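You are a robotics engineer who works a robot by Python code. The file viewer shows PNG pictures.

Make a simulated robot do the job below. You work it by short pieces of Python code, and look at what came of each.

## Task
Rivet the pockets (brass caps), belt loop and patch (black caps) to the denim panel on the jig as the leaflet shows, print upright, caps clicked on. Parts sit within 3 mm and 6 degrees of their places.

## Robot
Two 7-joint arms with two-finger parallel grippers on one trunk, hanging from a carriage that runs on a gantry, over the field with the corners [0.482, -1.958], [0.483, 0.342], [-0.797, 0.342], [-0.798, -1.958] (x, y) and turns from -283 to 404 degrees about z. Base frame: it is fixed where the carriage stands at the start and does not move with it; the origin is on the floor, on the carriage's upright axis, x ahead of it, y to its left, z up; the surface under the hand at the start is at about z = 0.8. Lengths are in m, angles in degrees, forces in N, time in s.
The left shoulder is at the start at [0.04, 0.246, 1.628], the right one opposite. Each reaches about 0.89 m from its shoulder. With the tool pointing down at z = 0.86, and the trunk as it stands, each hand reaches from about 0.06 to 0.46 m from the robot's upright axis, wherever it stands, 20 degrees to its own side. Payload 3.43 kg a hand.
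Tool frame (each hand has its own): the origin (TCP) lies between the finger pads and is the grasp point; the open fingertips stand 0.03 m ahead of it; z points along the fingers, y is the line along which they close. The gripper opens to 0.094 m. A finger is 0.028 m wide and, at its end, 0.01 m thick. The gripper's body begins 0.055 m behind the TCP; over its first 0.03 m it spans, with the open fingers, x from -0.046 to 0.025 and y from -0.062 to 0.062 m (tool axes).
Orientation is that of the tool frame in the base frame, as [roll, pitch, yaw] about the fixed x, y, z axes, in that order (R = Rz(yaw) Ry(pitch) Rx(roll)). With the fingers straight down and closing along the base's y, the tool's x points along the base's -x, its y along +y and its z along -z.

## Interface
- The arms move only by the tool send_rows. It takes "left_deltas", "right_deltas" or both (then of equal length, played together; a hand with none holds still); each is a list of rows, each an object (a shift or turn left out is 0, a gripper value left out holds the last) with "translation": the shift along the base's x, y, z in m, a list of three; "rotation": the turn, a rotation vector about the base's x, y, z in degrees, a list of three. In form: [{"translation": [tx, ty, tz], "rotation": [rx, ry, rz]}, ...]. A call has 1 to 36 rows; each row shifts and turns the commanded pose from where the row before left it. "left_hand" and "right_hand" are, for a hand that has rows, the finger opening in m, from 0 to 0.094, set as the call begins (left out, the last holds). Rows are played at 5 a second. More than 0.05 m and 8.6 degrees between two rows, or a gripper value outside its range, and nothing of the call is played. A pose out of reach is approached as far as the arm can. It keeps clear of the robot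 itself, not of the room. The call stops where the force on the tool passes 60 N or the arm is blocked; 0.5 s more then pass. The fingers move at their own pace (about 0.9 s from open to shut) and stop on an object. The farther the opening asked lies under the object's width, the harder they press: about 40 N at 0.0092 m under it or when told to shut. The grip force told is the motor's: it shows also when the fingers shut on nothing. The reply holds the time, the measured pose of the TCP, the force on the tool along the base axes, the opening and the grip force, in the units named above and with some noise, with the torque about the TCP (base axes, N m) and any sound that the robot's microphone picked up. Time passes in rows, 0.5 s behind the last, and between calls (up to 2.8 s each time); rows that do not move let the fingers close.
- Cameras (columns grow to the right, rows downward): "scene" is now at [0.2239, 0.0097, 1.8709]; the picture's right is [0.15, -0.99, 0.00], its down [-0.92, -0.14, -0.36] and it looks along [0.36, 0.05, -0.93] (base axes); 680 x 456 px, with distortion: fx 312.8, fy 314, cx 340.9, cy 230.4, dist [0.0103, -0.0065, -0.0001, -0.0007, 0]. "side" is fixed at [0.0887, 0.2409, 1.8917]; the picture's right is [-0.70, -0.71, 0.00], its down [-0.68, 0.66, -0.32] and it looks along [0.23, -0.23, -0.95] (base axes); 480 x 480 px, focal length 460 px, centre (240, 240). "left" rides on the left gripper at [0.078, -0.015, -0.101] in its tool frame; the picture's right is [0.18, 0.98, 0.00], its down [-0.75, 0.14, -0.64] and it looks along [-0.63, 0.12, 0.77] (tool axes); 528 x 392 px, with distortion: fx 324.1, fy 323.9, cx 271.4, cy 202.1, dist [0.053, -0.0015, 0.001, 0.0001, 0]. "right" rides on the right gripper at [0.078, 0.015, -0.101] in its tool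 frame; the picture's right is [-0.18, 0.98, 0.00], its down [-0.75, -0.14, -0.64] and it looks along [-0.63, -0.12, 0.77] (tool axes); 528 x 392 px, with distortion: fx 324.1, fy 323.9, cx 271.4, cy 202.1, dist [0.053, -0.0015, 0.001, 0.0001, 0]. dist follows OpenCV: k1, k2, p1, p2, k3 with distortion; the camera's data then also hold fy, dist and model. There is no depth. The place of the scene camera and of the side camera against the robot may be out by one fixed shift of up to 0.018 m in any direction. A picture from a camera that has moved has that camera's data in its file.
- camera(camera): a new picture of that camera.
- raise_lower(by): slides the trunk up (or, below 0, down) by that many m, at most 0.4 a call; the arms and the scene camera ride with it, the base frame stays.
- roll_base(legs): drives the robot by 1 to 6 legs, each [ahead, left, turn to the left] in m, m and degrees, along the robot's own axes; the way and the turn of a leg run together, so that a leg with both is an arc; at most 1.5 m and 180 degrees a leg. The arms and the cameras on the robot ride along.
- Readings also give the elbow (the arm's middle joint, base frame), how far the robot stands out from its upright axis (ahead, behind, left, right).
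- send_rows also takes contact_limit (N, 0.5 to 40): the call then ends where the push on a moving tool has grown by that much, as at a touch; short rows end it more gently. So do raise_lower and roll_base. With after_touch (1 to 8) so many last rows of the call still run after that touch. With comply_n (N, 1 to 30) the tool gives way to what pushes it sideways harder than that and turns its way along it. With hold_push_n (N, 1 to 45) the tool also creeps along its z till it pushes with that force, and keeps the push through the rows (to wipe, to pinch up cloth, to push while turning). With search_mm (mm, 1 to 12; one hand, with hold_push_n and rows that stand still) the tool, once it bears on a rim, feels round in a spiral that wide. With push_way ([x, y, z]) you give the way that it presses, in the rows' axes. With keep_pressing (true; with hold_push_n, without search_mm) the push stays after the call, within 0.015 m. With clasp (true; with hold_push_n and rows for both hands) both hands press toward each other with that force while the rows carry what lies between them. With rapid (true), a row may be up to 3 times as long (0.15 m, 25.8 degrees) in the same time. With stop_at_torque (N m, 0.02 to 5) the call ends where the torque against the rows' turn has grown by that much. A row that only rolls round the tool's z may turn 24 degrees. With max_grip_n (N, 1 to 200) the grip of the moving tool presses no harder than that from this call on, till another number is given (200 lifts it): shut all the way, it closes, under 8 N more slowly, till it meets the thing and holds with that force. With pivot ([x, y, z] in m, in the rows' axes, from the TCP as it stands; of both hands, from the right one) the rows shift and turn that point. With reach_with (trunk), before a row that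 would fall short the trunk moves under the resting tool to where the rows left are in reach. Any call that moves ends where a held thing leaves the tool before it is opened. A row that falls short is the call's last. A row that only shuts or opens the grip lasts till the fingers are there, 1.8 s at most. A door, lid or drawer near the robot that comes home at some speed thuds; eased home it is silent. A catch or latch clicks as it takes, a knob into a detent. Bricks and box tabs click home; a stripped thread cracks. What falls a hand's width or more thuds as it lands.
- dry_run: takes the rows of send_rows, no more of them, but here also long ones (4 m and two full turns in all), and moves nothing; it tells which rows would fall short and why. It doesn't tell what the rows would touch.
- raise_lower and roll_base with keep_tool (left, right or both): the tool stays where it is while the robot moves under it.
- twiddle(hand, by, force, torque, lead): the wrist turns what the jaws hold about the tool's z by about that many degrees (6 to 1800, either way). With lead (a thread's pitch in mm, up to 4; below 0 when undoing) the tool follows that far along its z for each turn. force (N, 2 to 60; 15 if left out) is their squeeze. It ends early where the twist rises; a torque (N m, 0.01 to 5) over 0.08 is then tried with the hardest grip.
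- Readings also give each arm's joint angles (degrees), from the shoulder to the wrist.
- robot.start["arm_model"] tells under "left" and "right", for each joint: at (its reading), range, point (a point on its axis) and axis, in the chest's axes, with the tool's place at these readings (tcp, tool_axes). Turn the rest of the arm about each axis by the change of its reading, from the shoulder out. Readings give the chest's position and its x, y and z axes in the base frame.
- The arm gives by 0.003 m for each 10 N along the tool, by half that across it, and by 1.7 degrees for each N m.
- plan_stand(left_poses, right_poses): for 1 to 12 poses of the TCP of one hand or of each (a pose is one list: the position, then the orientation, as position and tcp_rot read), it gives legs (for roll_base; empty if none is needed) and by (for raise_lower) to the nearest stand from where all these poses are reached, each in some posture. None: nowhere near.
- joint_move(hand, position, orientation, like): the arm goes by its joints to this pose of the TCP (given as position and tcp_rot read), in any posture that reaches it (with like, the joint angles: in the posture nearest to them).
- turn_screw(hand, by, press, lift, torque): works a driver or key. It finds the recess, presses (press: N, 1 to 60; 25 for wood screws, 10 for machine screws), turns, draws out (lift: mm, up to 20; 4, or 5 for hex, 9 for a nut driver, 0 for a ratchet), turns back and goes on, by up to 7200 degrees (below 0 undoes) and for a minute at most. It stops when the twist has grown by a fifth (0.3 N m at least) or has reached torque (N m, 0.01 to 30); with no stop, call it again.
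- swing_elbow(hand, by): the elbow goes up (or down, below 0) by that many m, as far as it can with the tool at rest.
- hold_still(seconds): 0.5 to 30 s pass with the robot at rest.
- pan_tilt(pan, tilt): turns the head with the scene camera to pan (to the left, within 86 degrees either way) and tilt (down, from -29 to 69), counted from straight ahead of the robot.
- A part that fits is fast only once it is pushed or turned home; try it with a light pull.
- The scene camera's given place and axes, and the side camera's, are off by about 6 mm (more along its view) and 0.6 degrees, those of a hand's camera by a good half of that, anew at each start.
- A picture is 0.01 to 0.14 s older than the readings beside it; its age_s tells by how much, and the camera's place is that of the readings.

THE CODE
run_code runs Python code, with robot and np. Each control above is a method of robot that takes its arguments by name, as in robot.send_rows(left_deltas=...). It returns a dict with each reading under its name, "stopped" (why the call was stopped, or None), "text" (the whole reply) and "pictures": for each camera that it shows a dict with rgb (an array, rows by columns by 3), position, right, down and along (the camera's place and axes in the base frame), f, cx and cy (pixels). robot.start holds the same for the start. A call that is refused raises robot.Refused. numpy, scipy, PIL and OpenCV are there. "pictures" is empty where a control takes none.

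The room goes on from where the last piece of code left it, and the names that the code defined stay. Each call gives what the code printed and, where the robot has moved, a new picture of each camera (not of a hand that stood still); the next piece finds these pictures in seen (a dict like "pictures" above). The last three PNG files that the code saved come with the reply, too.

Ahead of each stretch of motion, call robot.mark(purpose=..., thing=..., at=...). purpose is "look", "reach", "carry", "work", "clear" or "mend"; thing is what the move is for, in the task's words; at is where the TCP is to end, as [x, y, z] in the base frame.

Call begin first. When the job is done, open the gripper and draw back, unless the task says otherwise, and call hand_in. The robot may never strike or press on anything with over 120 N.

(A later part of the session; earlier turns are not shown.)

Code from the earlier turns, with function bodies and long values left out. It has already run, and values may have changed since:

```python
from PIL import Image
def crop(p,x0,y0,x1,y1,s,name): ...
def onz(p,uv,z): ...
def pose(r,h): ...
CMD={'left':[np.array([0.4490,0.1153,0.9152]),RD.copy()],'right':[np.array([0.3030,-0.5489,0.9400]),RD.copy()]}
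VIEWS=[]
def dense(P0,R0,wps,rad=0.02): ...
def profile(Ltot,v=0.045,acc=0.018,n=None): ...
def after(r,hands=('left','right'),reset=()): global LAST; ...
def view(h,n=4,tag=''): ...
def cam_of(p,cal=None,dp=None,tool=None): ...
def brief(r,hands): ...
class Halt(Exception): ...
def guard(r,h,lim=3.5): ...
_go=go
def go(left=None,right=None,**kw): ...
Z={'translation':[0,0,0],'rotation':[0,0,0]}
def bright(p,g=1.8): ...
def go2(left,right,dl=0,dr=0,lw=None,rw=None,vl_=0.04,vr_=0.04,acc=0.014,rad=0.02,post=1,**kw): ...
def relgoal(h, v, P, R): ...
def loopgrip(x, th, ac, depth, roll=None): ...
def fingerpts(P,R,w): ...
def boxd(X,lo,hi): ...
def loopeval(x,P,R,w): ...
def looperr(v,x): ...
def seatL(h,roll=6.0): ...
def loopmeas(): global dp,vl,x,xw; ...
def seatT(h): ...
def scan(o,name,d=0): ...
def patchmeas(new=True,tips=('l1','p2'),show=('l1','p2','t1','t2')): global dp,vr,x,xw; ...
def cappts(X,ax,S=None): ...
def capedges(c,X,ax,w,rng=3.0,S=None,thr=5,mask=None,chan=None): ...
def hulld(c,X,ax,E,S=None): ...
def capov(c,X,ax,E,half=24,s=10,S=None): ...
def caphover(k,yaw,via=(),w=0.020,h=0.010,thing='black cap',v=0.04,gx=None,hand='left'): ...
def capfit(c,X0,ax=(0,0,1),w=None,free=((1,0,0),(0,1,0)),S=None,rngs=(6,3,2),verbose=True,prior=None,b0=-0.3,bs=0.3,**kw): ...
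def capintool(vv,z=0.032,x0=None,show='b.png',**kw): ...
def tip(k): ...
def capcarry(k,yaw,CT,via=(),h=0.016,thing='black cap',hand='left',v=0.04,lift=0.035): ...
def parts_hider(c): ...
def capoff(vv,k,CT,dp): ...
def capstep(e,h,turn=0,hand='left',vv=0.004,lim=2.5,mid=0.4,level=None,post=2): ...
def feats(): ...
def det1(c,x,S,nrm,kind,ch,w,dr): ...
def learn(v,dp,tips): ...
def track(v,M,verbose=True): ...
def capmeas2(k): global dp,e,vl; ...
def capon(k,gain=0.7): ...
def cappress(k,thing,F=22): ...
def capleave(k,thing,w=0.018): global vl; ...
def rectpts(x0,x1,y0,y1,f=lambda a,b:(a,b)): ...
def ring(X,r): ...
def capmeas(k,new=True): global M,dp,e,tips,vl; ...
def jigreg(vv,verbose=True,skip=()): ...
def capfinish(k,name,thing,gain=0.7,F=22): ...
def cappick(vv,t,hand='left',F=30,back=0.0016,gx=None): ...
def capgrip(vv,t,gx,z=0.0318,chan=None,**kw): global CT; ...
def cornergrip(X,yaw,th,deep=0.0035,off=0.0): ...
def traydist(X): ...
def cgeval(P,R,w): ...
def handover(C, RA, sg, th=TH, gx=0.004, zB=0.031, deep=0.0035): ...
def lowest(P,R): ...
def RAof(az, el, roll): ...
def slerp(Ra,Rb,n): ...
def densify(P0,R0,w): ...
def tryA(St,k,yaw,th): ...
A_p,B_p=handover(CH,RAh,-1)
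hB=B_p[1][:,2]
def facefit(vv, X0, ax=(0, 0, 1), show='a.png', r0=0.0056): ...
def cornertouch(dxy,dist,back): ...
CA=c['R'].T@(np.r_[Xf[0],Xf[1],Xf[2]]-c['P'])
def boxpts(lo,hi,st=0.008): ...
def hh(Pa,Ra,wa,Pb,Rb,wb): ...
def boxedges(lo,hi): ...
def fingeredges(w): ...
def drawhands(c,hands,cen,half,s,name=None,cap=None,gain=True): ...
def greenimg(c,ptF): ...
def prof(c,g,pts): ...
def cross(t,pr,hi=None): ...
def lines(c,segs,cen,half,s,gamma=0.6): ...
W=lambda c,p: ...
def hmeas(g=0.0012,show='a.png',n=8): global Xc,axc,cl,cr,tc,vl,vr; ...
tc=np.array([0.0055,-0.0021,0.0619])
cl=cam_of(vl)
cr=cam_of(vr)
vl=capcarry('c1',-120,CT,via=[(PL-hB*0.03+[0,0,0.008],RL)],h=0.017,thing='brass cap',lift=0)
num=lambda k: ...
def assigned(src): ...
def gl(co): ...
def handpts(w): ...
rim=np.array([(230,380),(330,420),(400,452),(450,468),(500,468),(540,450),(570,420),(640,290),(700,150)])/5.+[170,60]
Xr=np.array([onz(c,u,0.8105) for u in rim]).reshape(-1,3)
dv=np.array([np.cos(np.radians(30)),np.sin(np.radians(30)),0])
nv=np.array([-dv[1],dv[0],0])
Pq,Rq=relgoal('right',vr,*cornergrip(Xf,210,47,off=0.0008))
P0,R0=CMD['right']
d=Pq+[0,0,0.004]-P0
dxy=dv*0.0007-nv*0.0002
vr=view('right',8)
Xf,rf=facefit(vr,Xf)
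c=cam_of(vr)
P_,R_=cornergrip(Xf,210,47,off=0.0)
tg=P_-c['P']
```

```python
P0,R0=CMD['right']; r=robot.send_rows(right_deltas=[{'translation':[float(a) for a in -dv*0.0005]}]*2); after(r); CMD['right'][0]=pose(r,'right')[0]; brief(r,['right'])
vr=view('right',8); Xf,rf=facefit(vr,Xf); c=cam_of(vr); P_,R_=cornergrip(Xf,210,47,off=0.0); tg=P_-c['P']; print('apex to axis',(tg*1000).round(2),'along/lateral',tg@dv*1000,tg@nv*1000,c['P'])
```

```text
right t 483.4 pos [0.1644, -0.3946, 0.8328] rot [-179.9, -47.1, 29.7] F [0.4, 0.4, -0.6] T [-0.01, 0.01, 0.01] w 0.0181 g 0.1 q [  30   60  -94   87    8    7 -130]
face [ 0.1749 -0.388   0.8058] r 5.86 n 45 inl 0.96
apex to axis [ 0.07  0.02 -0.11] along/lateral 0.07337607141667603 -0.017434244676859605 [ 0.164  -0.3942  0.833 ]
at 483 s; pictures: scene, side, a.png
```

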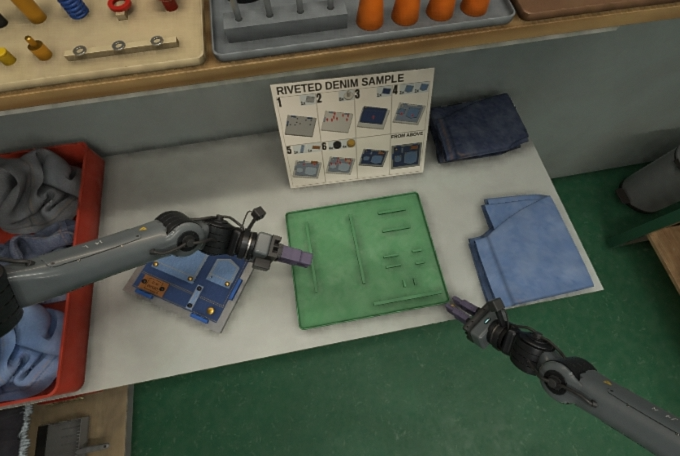

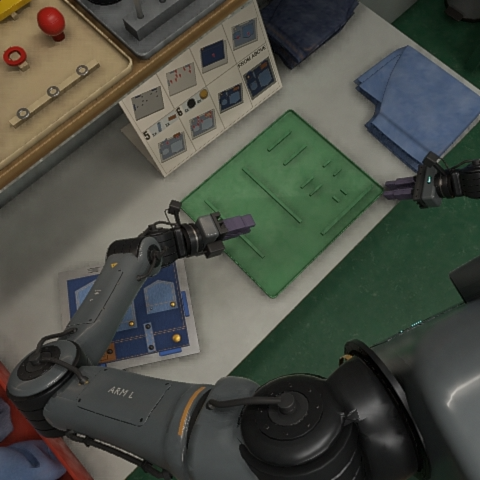

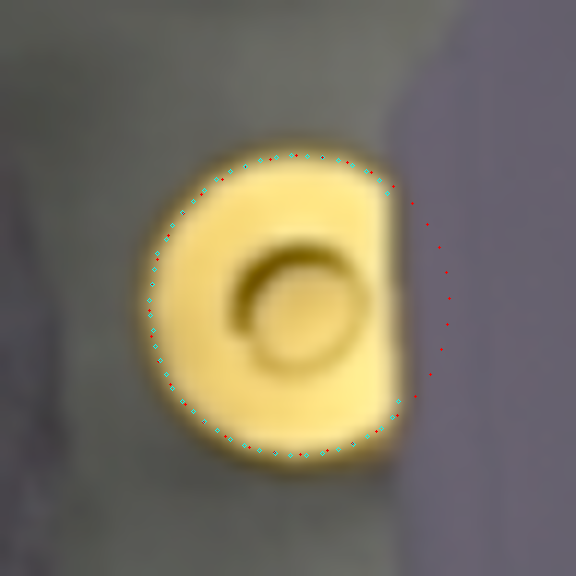

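```python
r=robot.send_rows(right_deltas=[Z]*3,right_hand=0.0,max_grip_n=10); after(r); brief(r,['right'])
if not 0.0095<r['right_gripper_width']<0.013: raise Halt('grip width')
CA2=c['R'].T@(Xf-c['P']); CA2[1]=0; print(CA,CA2)
vr=view('right',6); crop(bright(vr),220,130,320,230,8,'a.png')
PR,RR=CMD['right']; n=5; Rs=slerp(RR,A_p[1],n); P1=PR+[0,0,0.04]
wp=[(P1,RR)]+[(P1+(A_p[0]-P1)*f+np.array([0,0,0.025])*np.sin(np.pi*f),R_) for f,R_ in zip(np.linspace(0,1,n+1)[1:],Rs)]
for P,R in wp: print(P, 'low %.3f'%lowest(P,R),'hh %.3f'%hh(P,R,.011,*CMD['left'],.0175),'cap',P+R@CA2)
print(_go(right=wp,dry=True,v=0.04,acc=0.008,rad=0.02))
```

```text
right t 484.9 pos [0.1644, -0.3945, 0.8327] rot [-179.9, -47.1, 29.7] F [-0.3, 0.2, 0.5] T [-0.03, 0.04, -0.01] w 0.0107 g 9.8 q [  30   60  -94   87    8    7 -130]
[-0.0117  0.      0.028 ] [-0.0113  0.      0.0277]
[ 0.1644 -0.3946  0.8728] low 0.877 hh 0.354 cap [ 0.1753 -0.3884  0.8456]
[ 0.1896 -0.3483  0.8931] low 0.888 hh 0.308 cap [ 0.1932 -0.336   0.8661]
[ 0.2147 -0.302   0.9078] low 0.907 hh 0.256 cap [ 0.214  -0.2825  0.8852]
[ 0.2399 -0.2557  0.9135] low 0.904 hh 0.198 cap [ 0.2388 -0.2301  0.8981]
[ 0.265  -0.2094  0.91  ] low 0.867 hh 0.149 cap [ 0.2679 -0.1805  0.9026]
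[ 0.2902 -0.1631  0.901 ] low 0.837 hh 0.108 cap [ 0.3    -0.1349  0.9   ]
every row is in reach
at 485 s; pictures: scene, right, side, a.png
```

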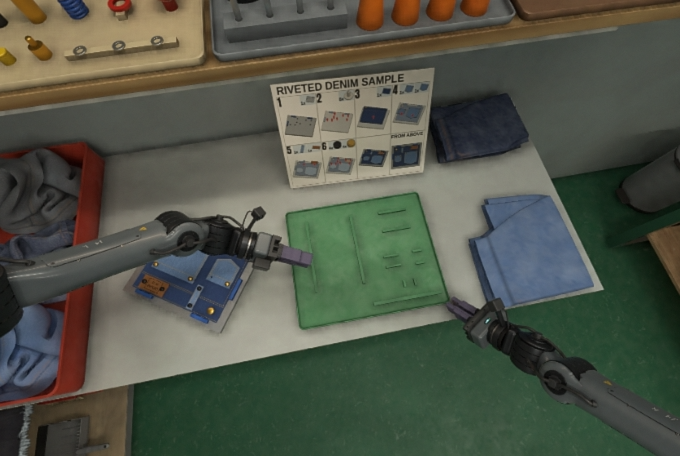

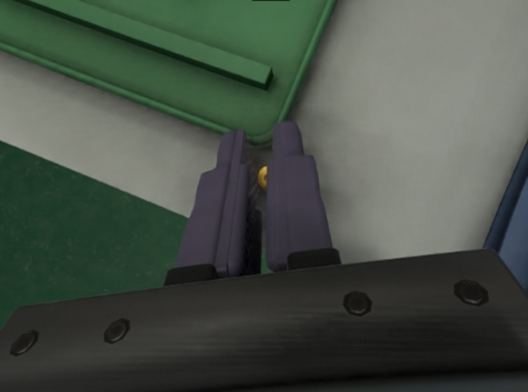

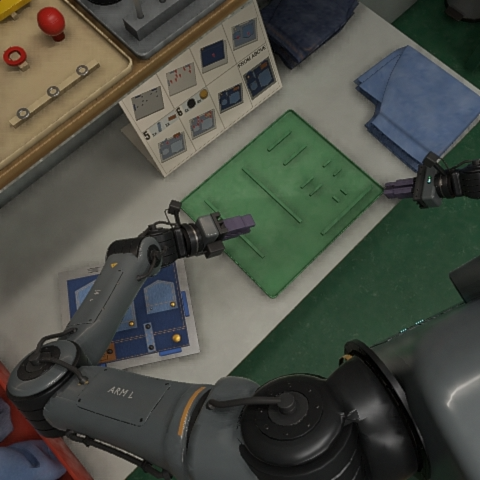

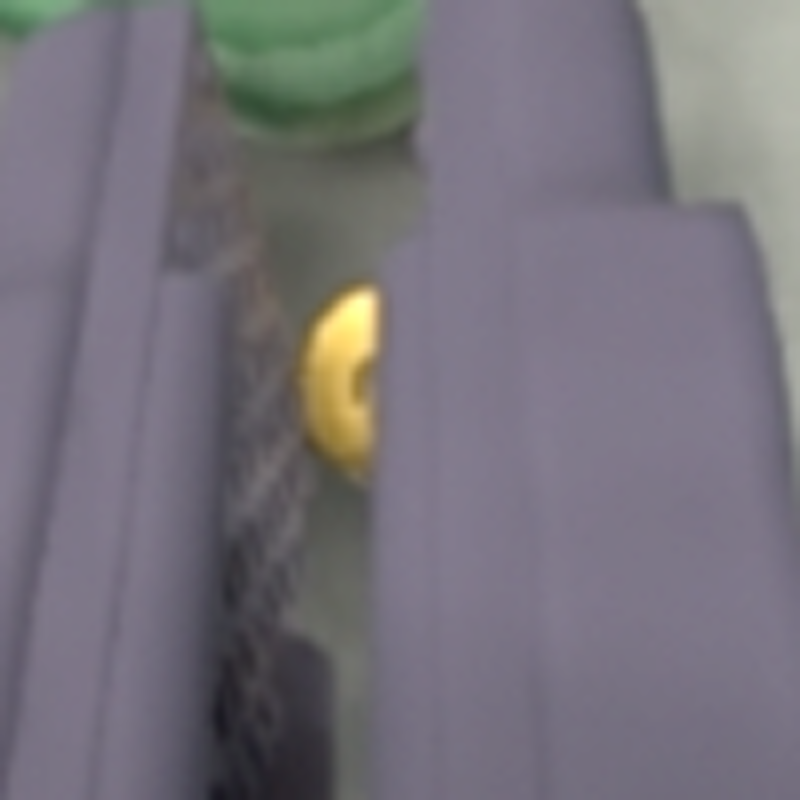

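```python
CA=CA2
endL=B_p[0]+B_p[1]@np.array([0.001,-0.0015,-0.014])
atR,LR=dense(*CMD['right'],wp,0.02); fR=profile(LR,0.04,0.008); atL,LL=dense(*CMD['left'],[(endL,B_p[1])],0.02); fL=profile(LL,0.014,0.008); dl=len(fR)-len(fL)+2; print(len(fR),len(fL),dl)
mins=[]
for i in range(dl,dl+len(fL)):
    mins.append(hh(*atR(fR[min(i,len(fR)-1)]*LR),.011,*atL(fL[i-dl]*LL),.0175))
print(np.round(mins,3))
if min(mins)<0.012 or dl+len(fL)+1>36: raise Halt('plan')
robot.mark(purpose='carry',thing='brass cap',at=[float(a) for a in A_p[0]])
r=go2([(endL,B_p[1])],wp,dl=dl,dr=0,vl_=0.014,vr_=0.04,acc=0.008,post=1); guard(r,'left'); guard(r,'right')
hmeas(g=0.0)
segs=[(W(cl,a),W(cl,b),(255,0,0)) for a,b in fingeredges(vl['w'])[:12]+fingeredges(vl['w'])[24:36]+boxedges((-.025,-.048,-.085),(.025,.048,-.055))]
Image.fromarray(lines(cr,segs,(290,170),40,10)).save('b.png')
```

```text
29 9 22
[0.133 0.112 0.091 0.072 0.055 0.039 0.026 0.016 0.013]
left t 491.4 pos [0.3127, -0.0911, 0.9156] rot [113.0, 0.3, -19.6] F [0.3, -0.5, 0.2] T [0.01, 0.02, 0.0] w 0.0176 g 0.1 q [ 42  37 -88  77 -20  32 -60]
right t 491.4 pos [0.2899, -0.1627, 0.9012] rot [-179.4, 66.3, -108.8] F [0.9, 0.0, 0.2] T [0.0, 0.03, -0.02] w 0.0107 g 9.9 q [ 30  29 -63  70 -43  24  12]
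kinematic [ 3.73  3.55 45.72]
cap [ 0.2992 -0.1337  0.9006] n 41 inl 0.83 bias -0.53
in left tool [ 2.63  3.42 45.72]
at 491 s; pictures: scene, right, left, side, a.png, b.png
```

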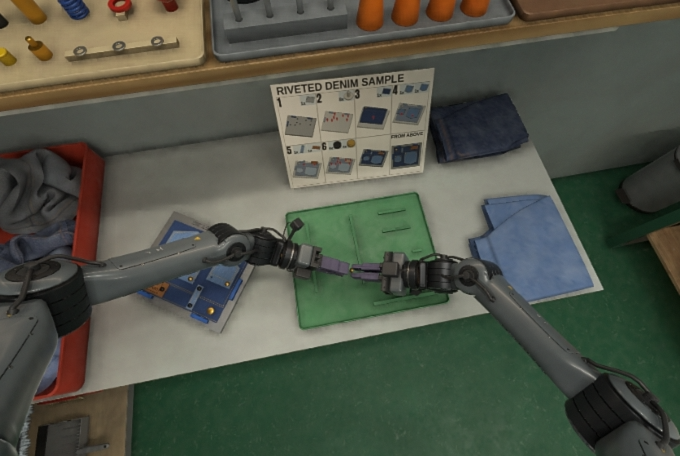

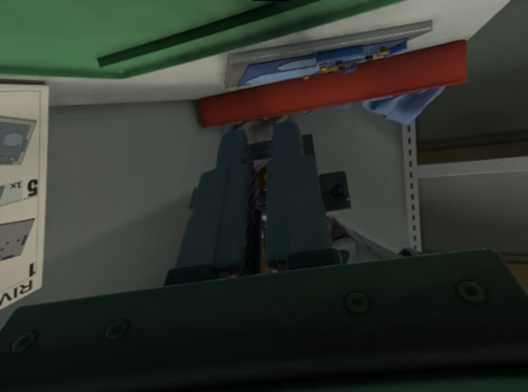

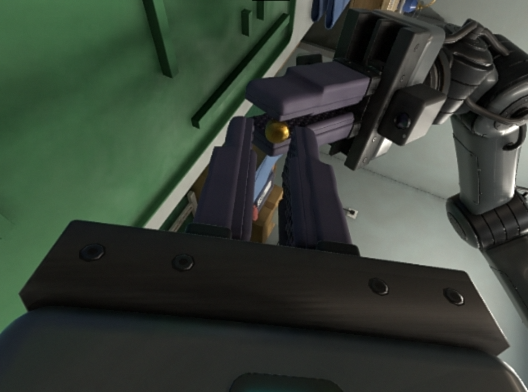

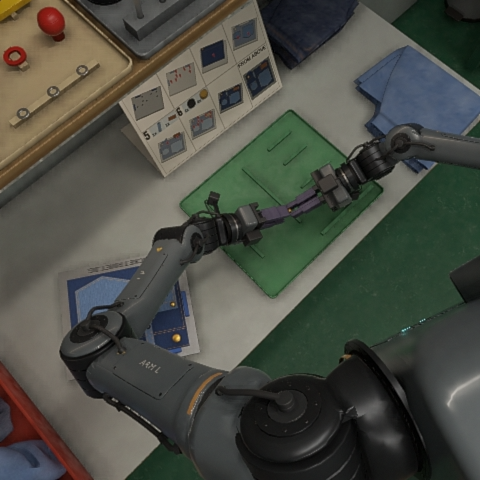

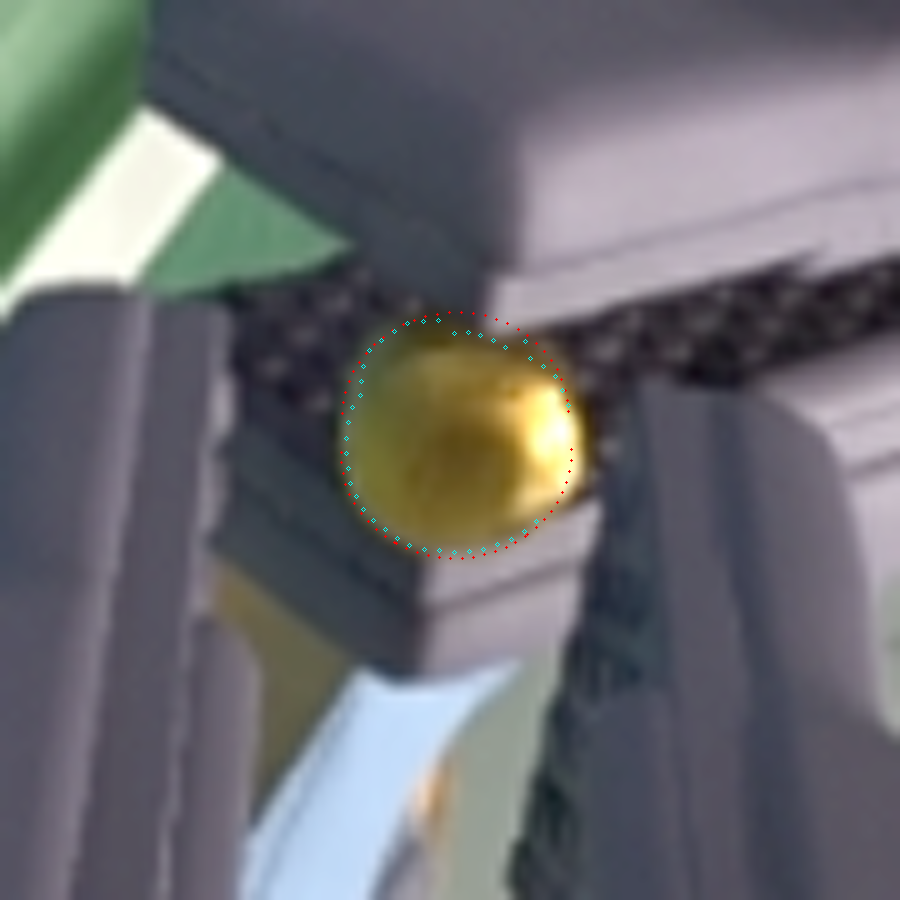

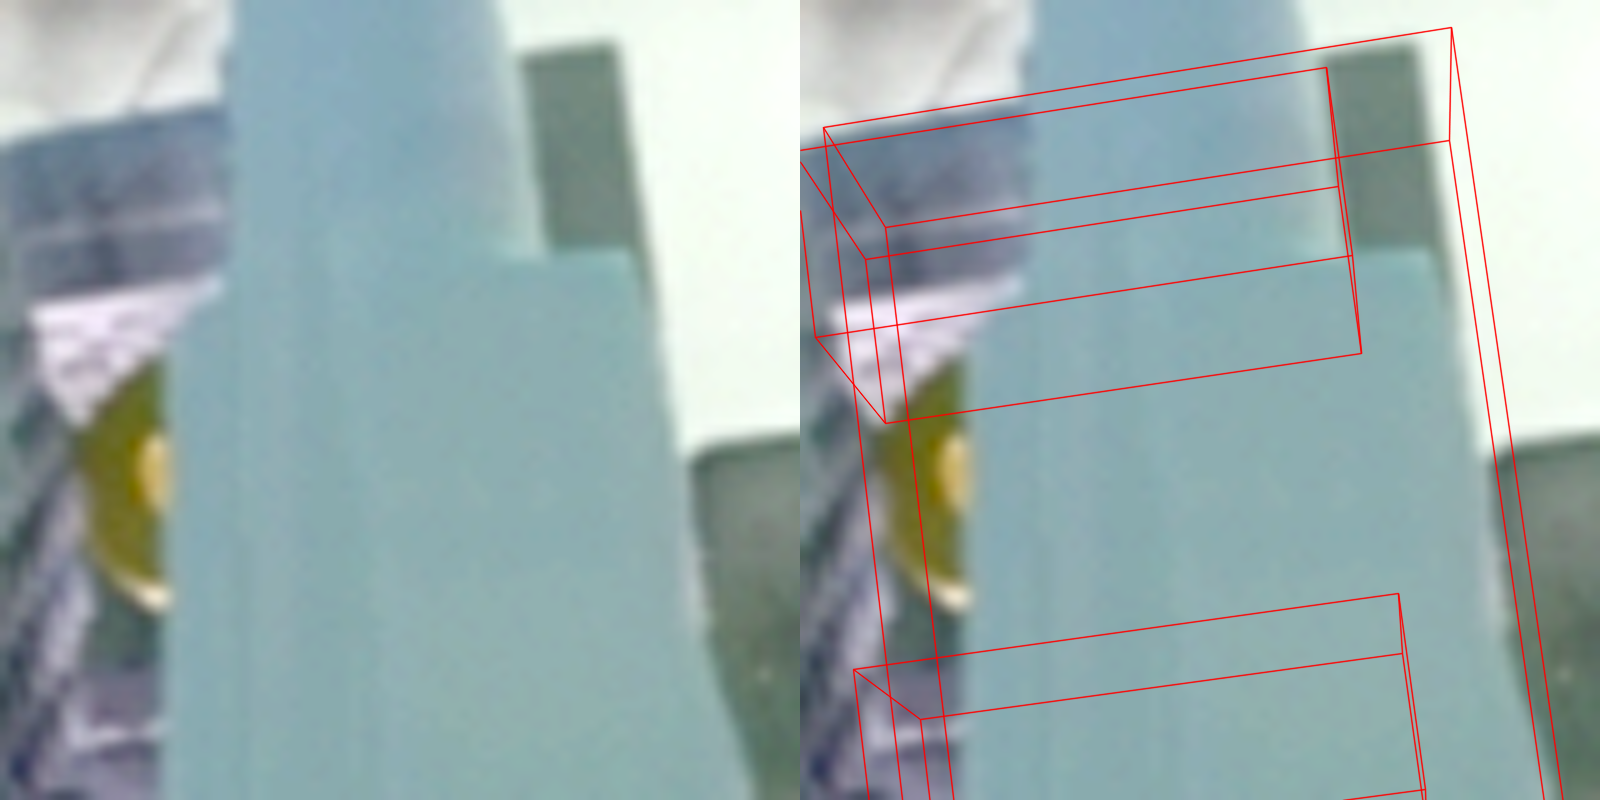

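```python
goal=np.array([0.004,0,0.0305]); P0,R0=CMD['left']; d=R0@((tc+[0.0002,0.0002,0]-goal)*[0.8,0.85,1])
robot.mark(purpose='reach',thing='brass cap',at=[float(a) for a in P0+d])
r=go(left=[(P0+d-hB*0.011,R0),(P0+d-hB*0.0075,R0)],v=0.003,acc=0.0015,rad=0.002,post=2,contact_limit=2.5)
hmeas(g=0.0)
segs=[(W(cl,a),W(cl,b),(255,0,0)) for a,b in fingeredges(vl['w'])[:12]+fingeredges(vl['w'])[24:36]+boxedges((-.025,-.048,-.085),(.025,.048,-.055))]
Image.fromarray(lines(cr,segs,(290,170),40,10)).save('b.png')
```

```text
left t 493.0 pos [0.3097, -0.1002, 0.915] rot [113.0, 0.3, -19.5] F [0.1, 0.4, -1.0] T [0.01, 0.03, 0.01] w 0.0176 g 0.1 q [ 42  37 -88  77 -20  31 -60]
kinematic [ 3.16  0.6  38.  ]
cap [ 0.3006 -0.134   0.9002] n 39 inl 0.79 bias -0.32
in left tool [ 3.6  0.  38. ]
at 493 s; pictures: scene, left, side, a.png, b.png
```

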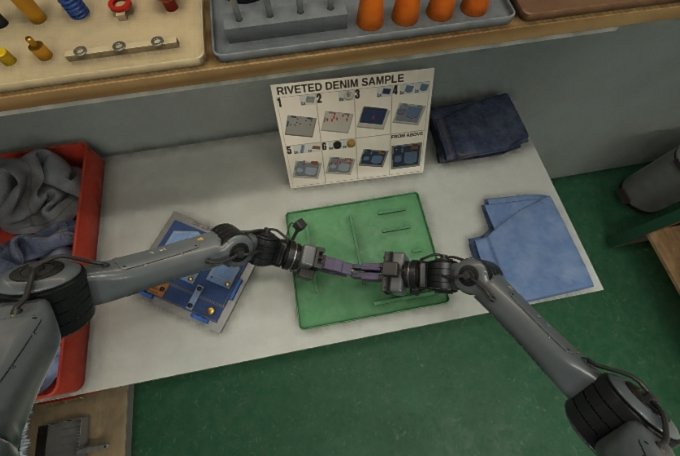

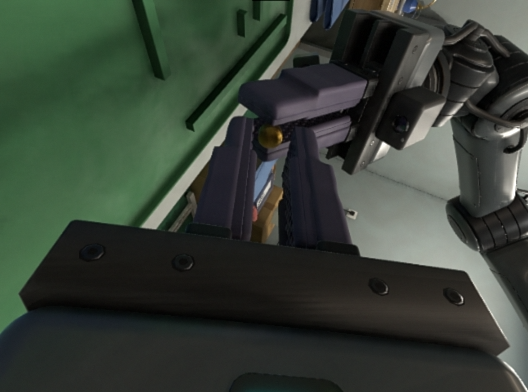

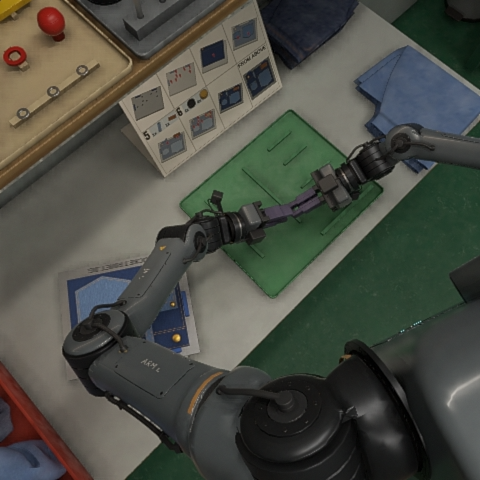

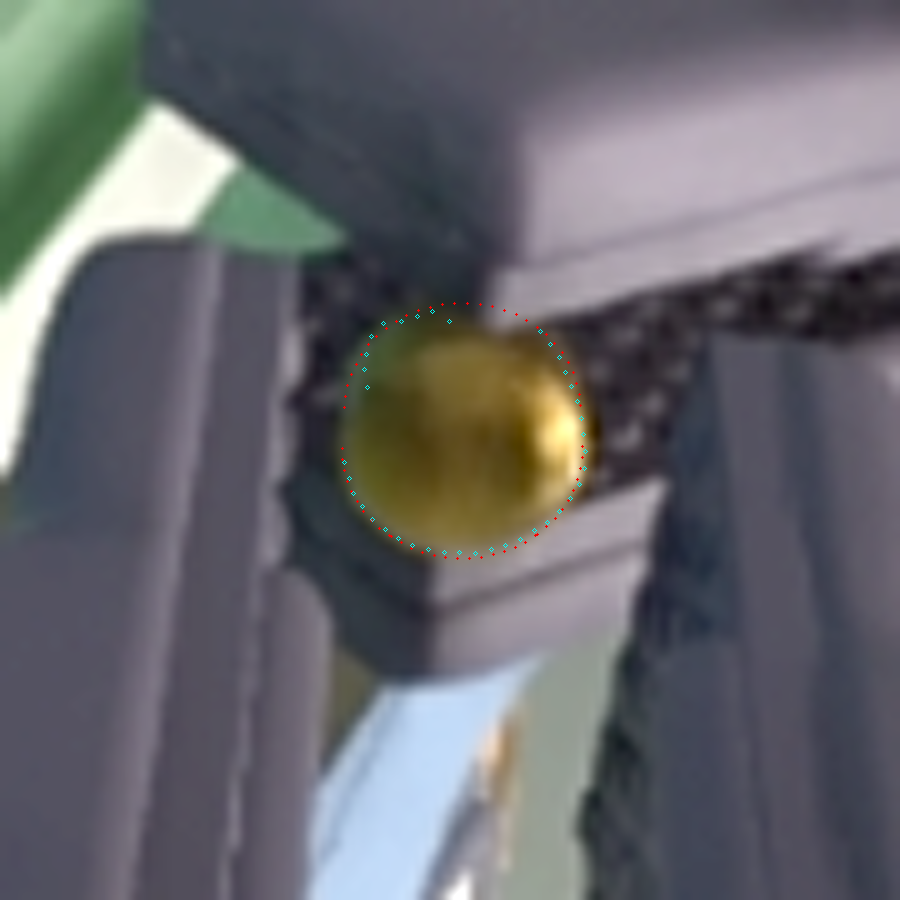

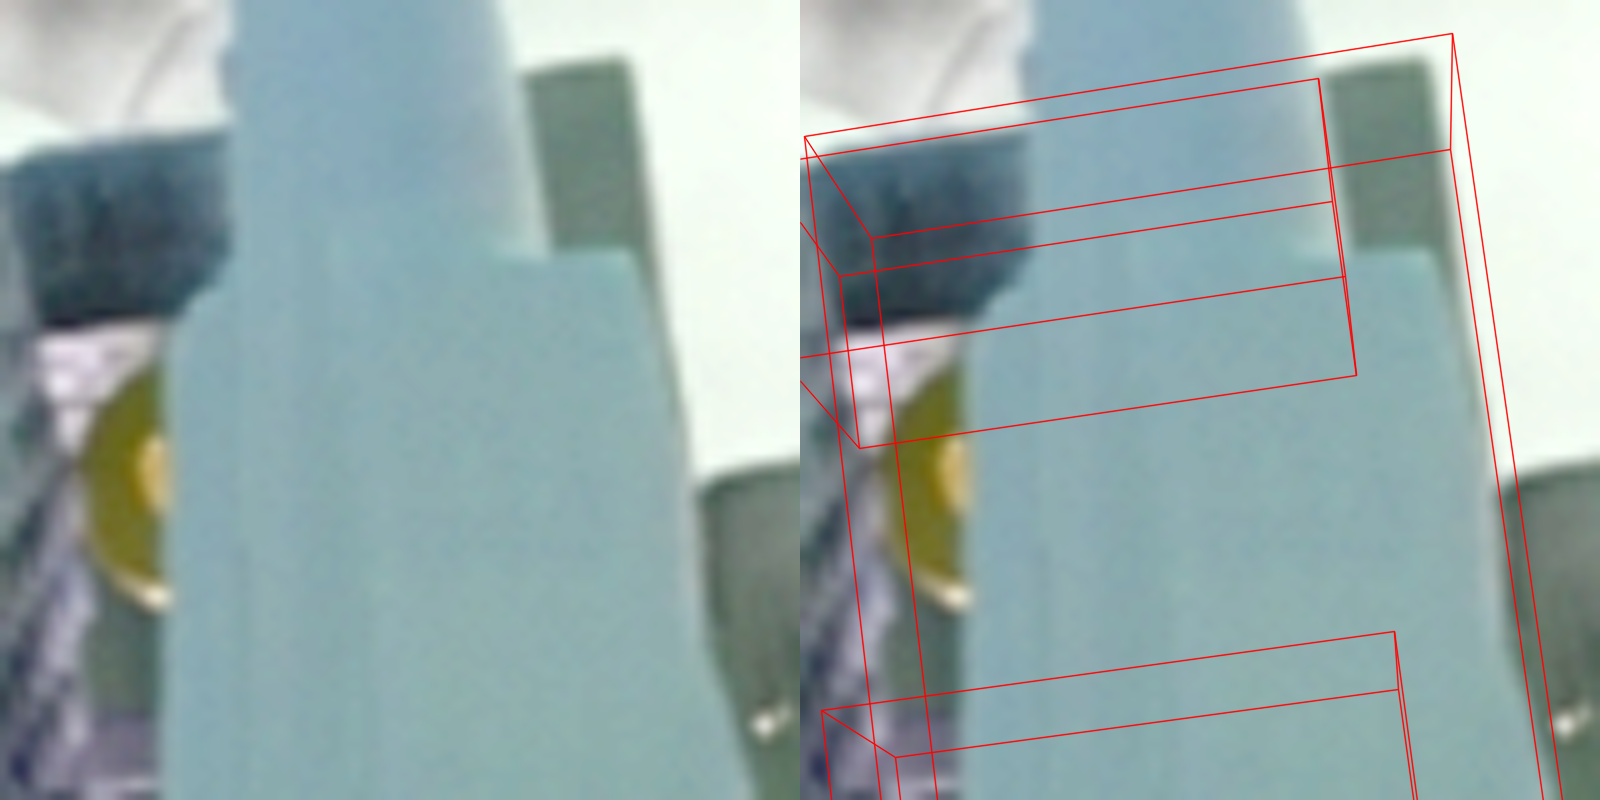

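```python
P0,R0=CMD['left']; d=R0@np.array([0,0.0002,0.0074])
r=go(left=[(P0+d,R0)],v=0.002,acc=0.001,post=2,contact_limit=2.0)
hmeas(g=0.0)
segs=[(W(cl,a),W(cl,b),(255,0,0)) for a,b in fingeredges(vl['w'])[:12]+fingeredges(vl['w'])[24:36]+boxedges((-.025,-.048,-.085),(.025,.048,-.055))]
Image.fromarray(lines(cr,segs,(290,170),40,10)).save('b.png')
```

```text
left t 494.8 pos [0.3055, -0.1063, 0.9129] rot [113.0, 0.3, -19.5] F [-0.2, -0.5, 0.4] T [0.0, 0.03, 0.02] w 0.0176 g 0.1 q [ 42  36 -88  77 -19  30 -60]
kinematic [ 4.89 -0.12 29.96]
cap [ 0.2989 -0.1338  0.9009] n 42 inl 0.95 bias -0.09
in left tool [ 3.69  0.07 29.96]
at 495 s; pictures: scene, left, side, a.png, b.png
```

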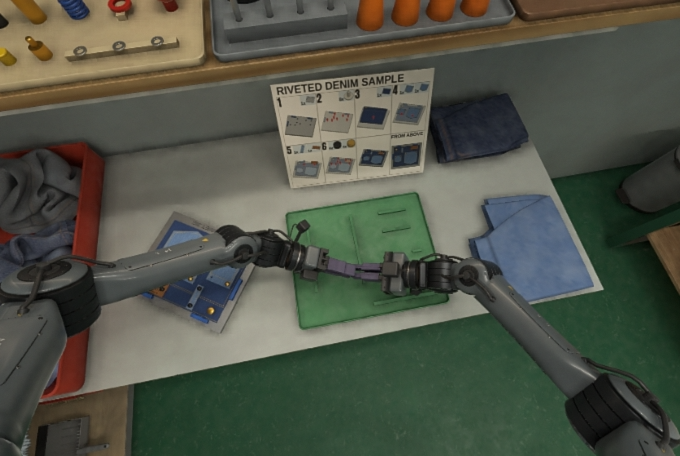

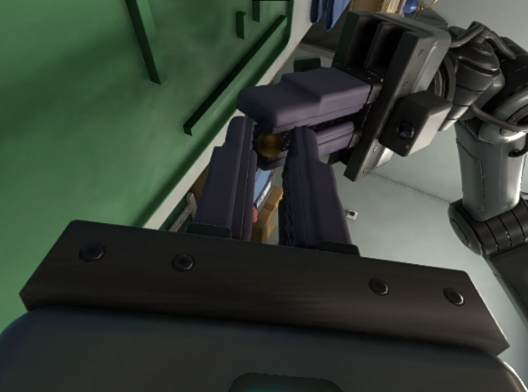

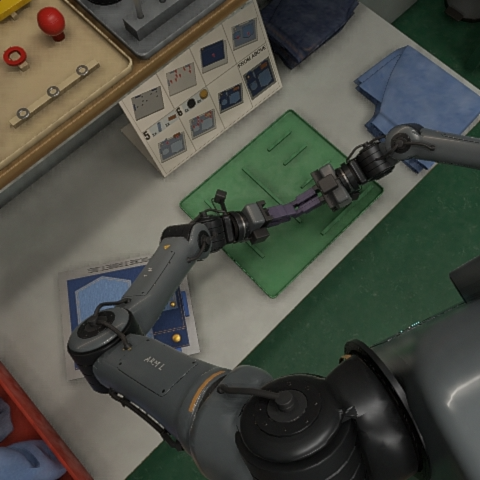

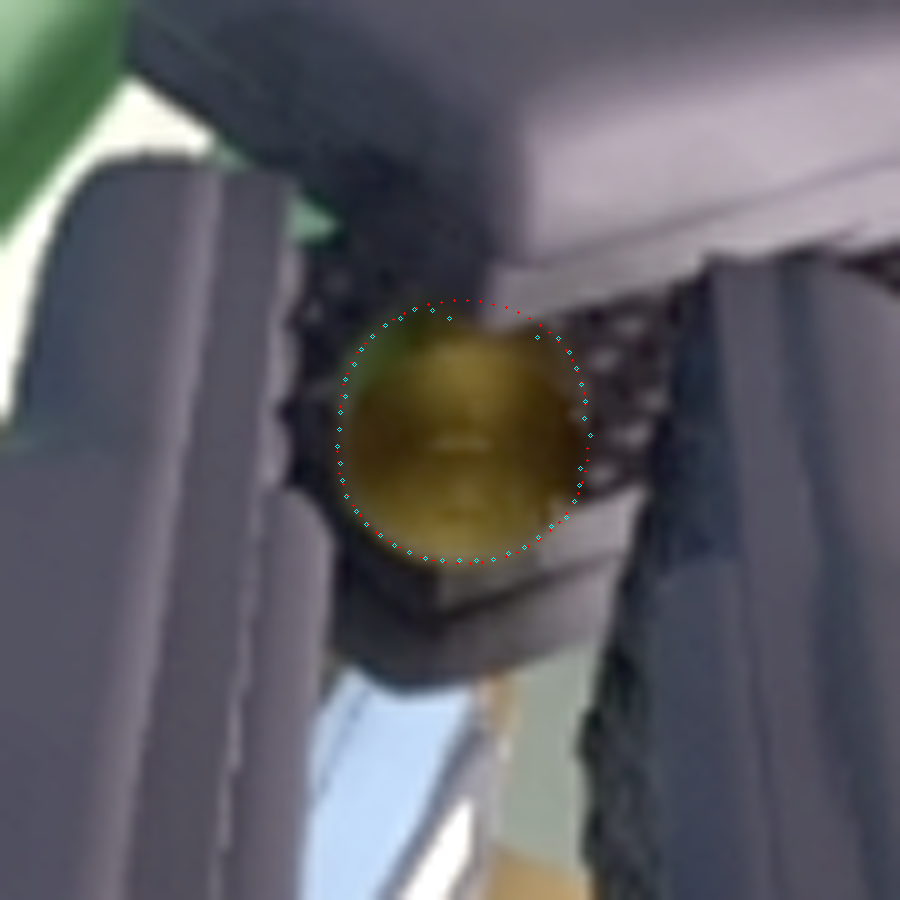

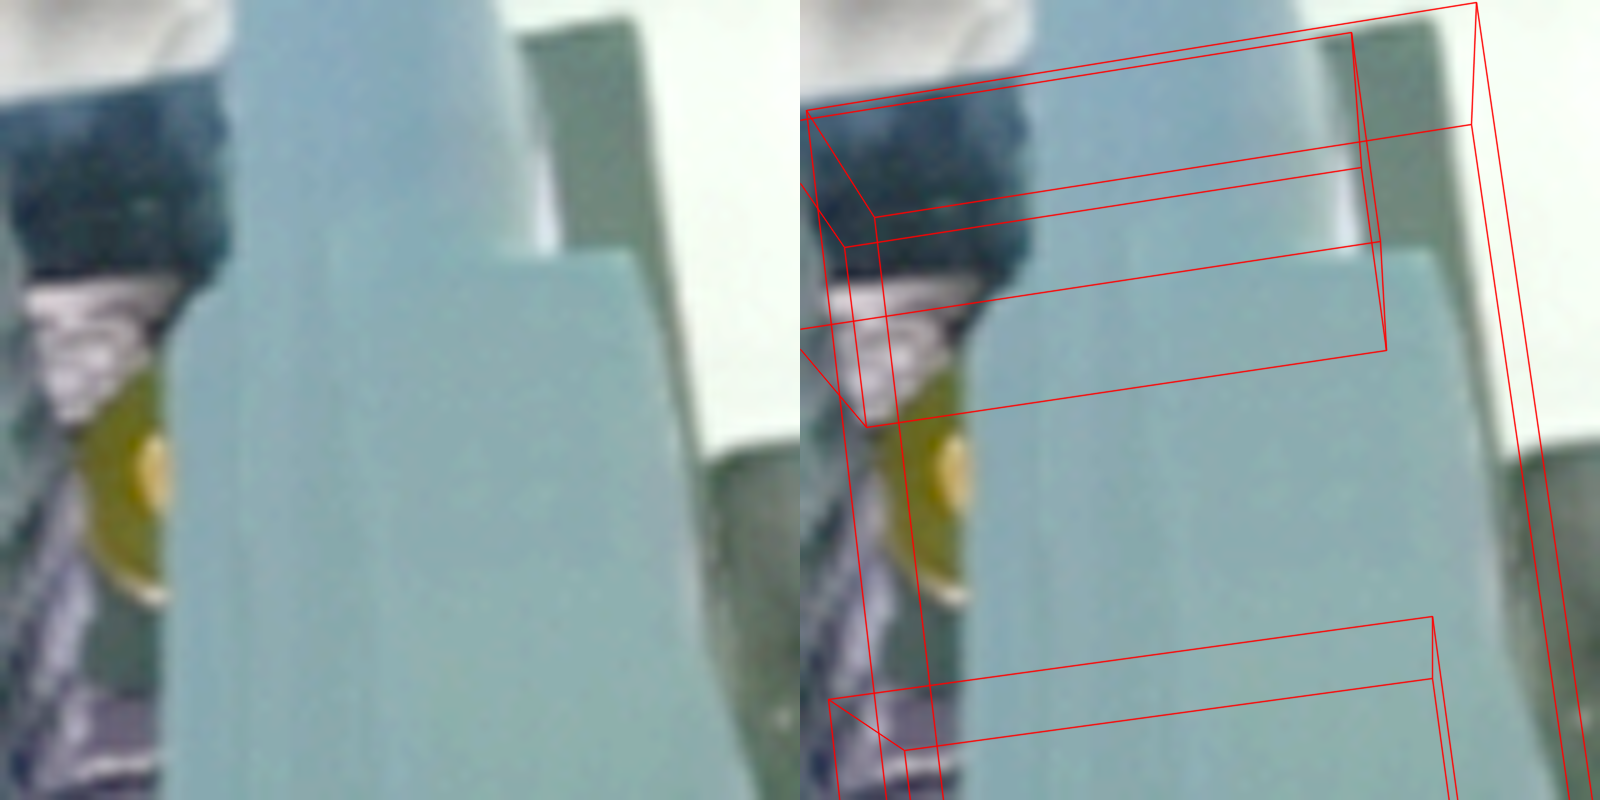

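```python
P0,R0=CMD['left']; r=go(left=[(P0+R0@np.array([0,-0.0002,-0.0015]),R0)],v=0.001,acc=0.001,post=1)
hmeas(g=0.0); s_=tc[0]+0.56*(tc[2]-0.02996); zest=0.0326-(0.00535-s_)/0.56; print('line of sight',s_*1000,'z est',zest*1000)
if not (0.0303<zest<0.0328 and abs(tc[1])<0.0009): raise Halt('recheck')
r=robot.send_rows(left_deltas=[Z]*4,left_hand=0.0,max_grip_n=30); after(r); brief(r,['left','right'])
if not (0.0098<r['left_gripper_width']<0.0115 and r['left_grasp_force']>20): raise Halt('grip')
hmeas(g=0.0,show='b.png')
```

```text
left t 495.7 pos [0.3059, -0.1043, 0.9128] rot [113.0, 0.3, -19.5] F [-0.8, -0.1, 0.1] T [0.02, 0.0, 0.04] w 0.0176 g 0.1 q [ 42  36 -88  77 -20  30 -60]
kinematic [ 4.95  0.68 31.97]
cap [ 0.2998 -0.1338  0.9003] n 42 inl 0.83 bias -0.13
in left tool [ 4.63  0.22 31.97]
line of sight 5.753502256294564 z est 33.32053974338315
Traceback (most recent call last):
  File "code219", line 4, in <module>
    if not (0.0303<zest<0.0328 and abs(tc[1])<0.0009): raise Halt('recheck')
                                                       ^^^^^^^^^^^^^^^^^^^^^
Halt: recheck
at 496 s; pictures: scene, side, a.png
```

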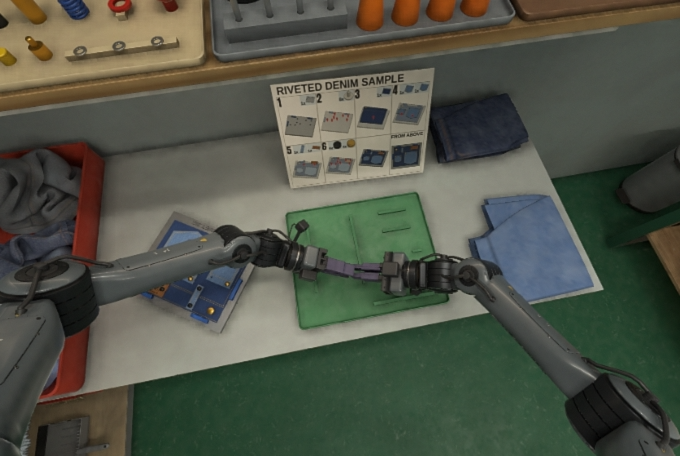

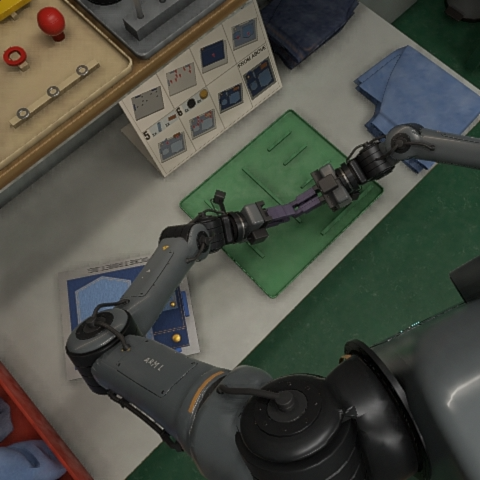

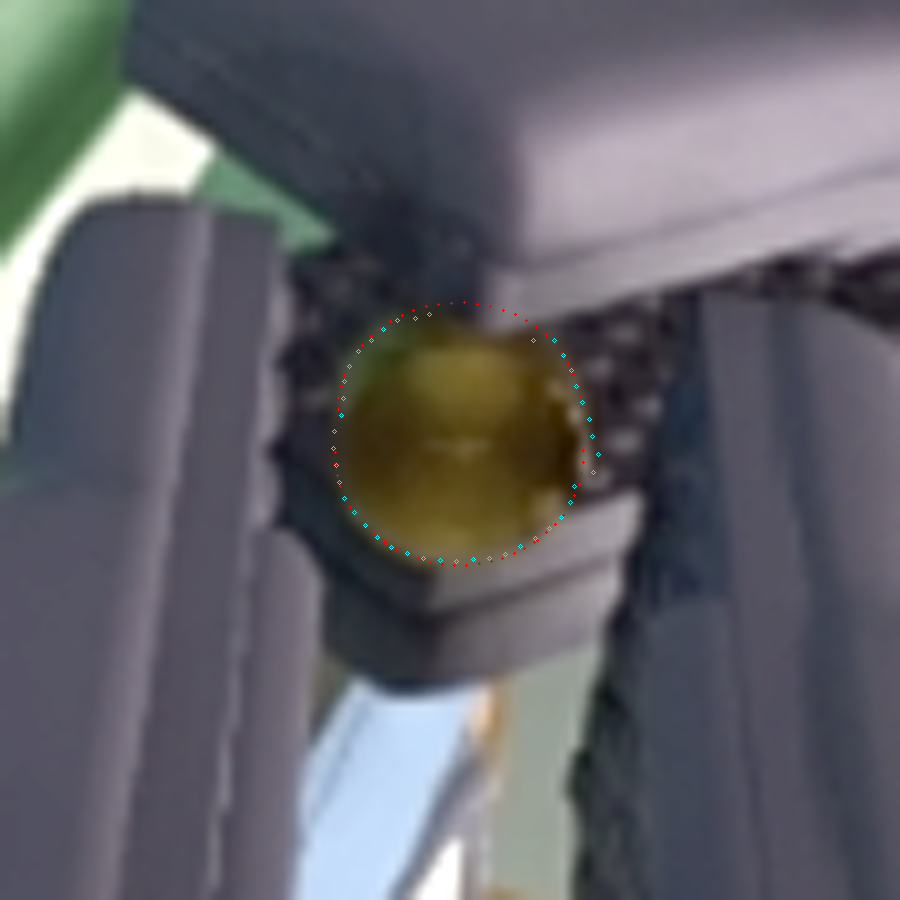

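```python
rv=[v for v in VIEWS if v['hand']=='right'][-16:]
def edgeat(v,row,x0,x1):
    g_=v['rgb'].astype(float).mean(2)[row-1:row+2].mean(0); xs=np.arange(x0,x1,0.05); pr=np.interp(xs,np.arange(len(g_)),g_); lo,hi=pr[:8].mean(),pr[-8:].mean(); return xs[np.argmin(np.abs(pr-(lo+hi)/2))]
for v in rv:
    if abs(v['meas'][0][1]+0.1625)<0.002 and v['w']<0.012: print(v['id'],'body edge %.2f'%edgeat(v,145,309,320),'finger edge %.2f'%edgeat(v,152,304,310),v['w'])
Image.fromarray(lines(cr,[],(290,170),40,10)).save('b.png')
```

```text
183 body edge 316.45 finger edge 305.25 0.0106
184 body edge 316.45 finger edge 305.20 0.0106
186 body edge 315.15 finger edge 306.40 0.0106
188 body edge 315.05 finger edge 305.30 0.0106
190 body edge 315.05 finger edge 305.40 0.0106
192 body edge 315.10 finger edge 305.85 0.0106
206 body edge 313.10 finger edge 304.50 0.0107
208 body edge 314.10 finger edge 304.65 0.0107
210 body edge 315.20 finger edge 305.45 0.0107
212 body edge 315.60 finger edge 306.30 0.0107
at 496 s; pictures: b.png
```

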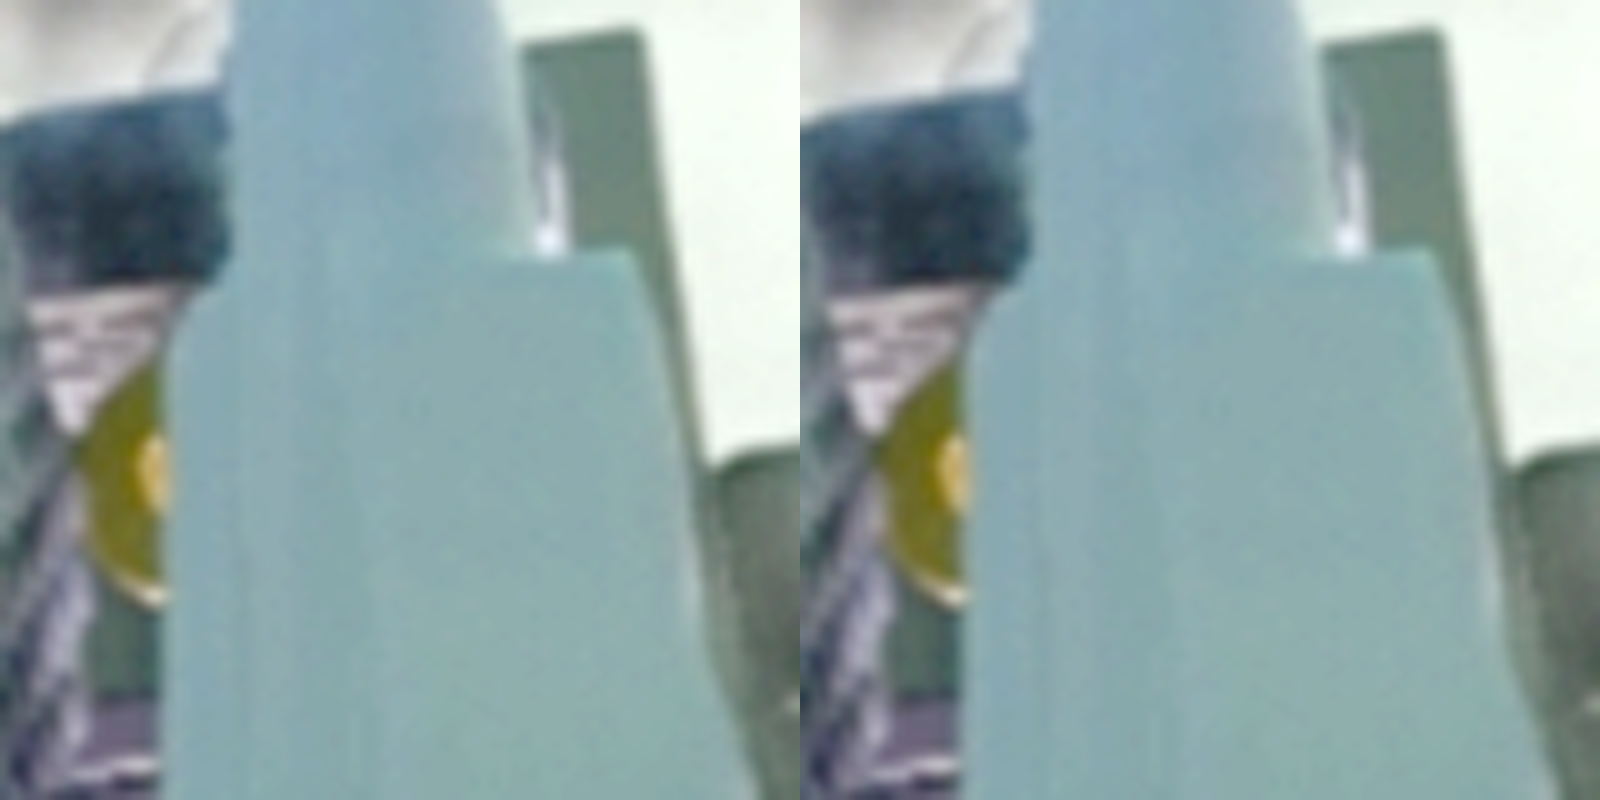

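```python
r=robot.send_rows(left_deltas=[Z]*4,left_hand=0.0,max_grip_n=30); after(r); brief(r,['left','right'])
if not (0.0098<r['left_gripper_width']<0.0115 and r['left_grasp_force']>20): raise Halt('grip')
hmeas(g=0.0,show='b.png'); print(tc[0]+0.56*(tc[2]-0.02996),edgeat(vr,145,309,320),edgeat(vr,152,304,310))
```

```text
left t 497.3 pos [0.3061, -0.1044, 0.9129] rot [112.9, 0.3, -19.6] F [-0.3, 0.2, 0.1] T [0.0, -0.01, 0.0] w 0.0104 g 27.6 q [ 42  36 -88  77 -20  30 -60]
right t 497.3 pos [0.2899, -0.1628, 0.901] rot [-179.3, 66.2, -108.8] F [0.6, 0.0, -1.2] T [-0.01, 0.03, -0.04] w 0.0107 g 9.8 q [ 30  29 -63  70 -43  24  12]
kinematic [ 4.99  0.39 32.13]
cap [ 0.2994 -0.1337  0.9   ] n 15 inl 0.60 bias -0.77
in left tool [ 4.06 -0.18 32.13]
0.005269549264658318 315.40000000000146 306.6500000000006
at 497 s; pictures: scene, left, side, b.png
```

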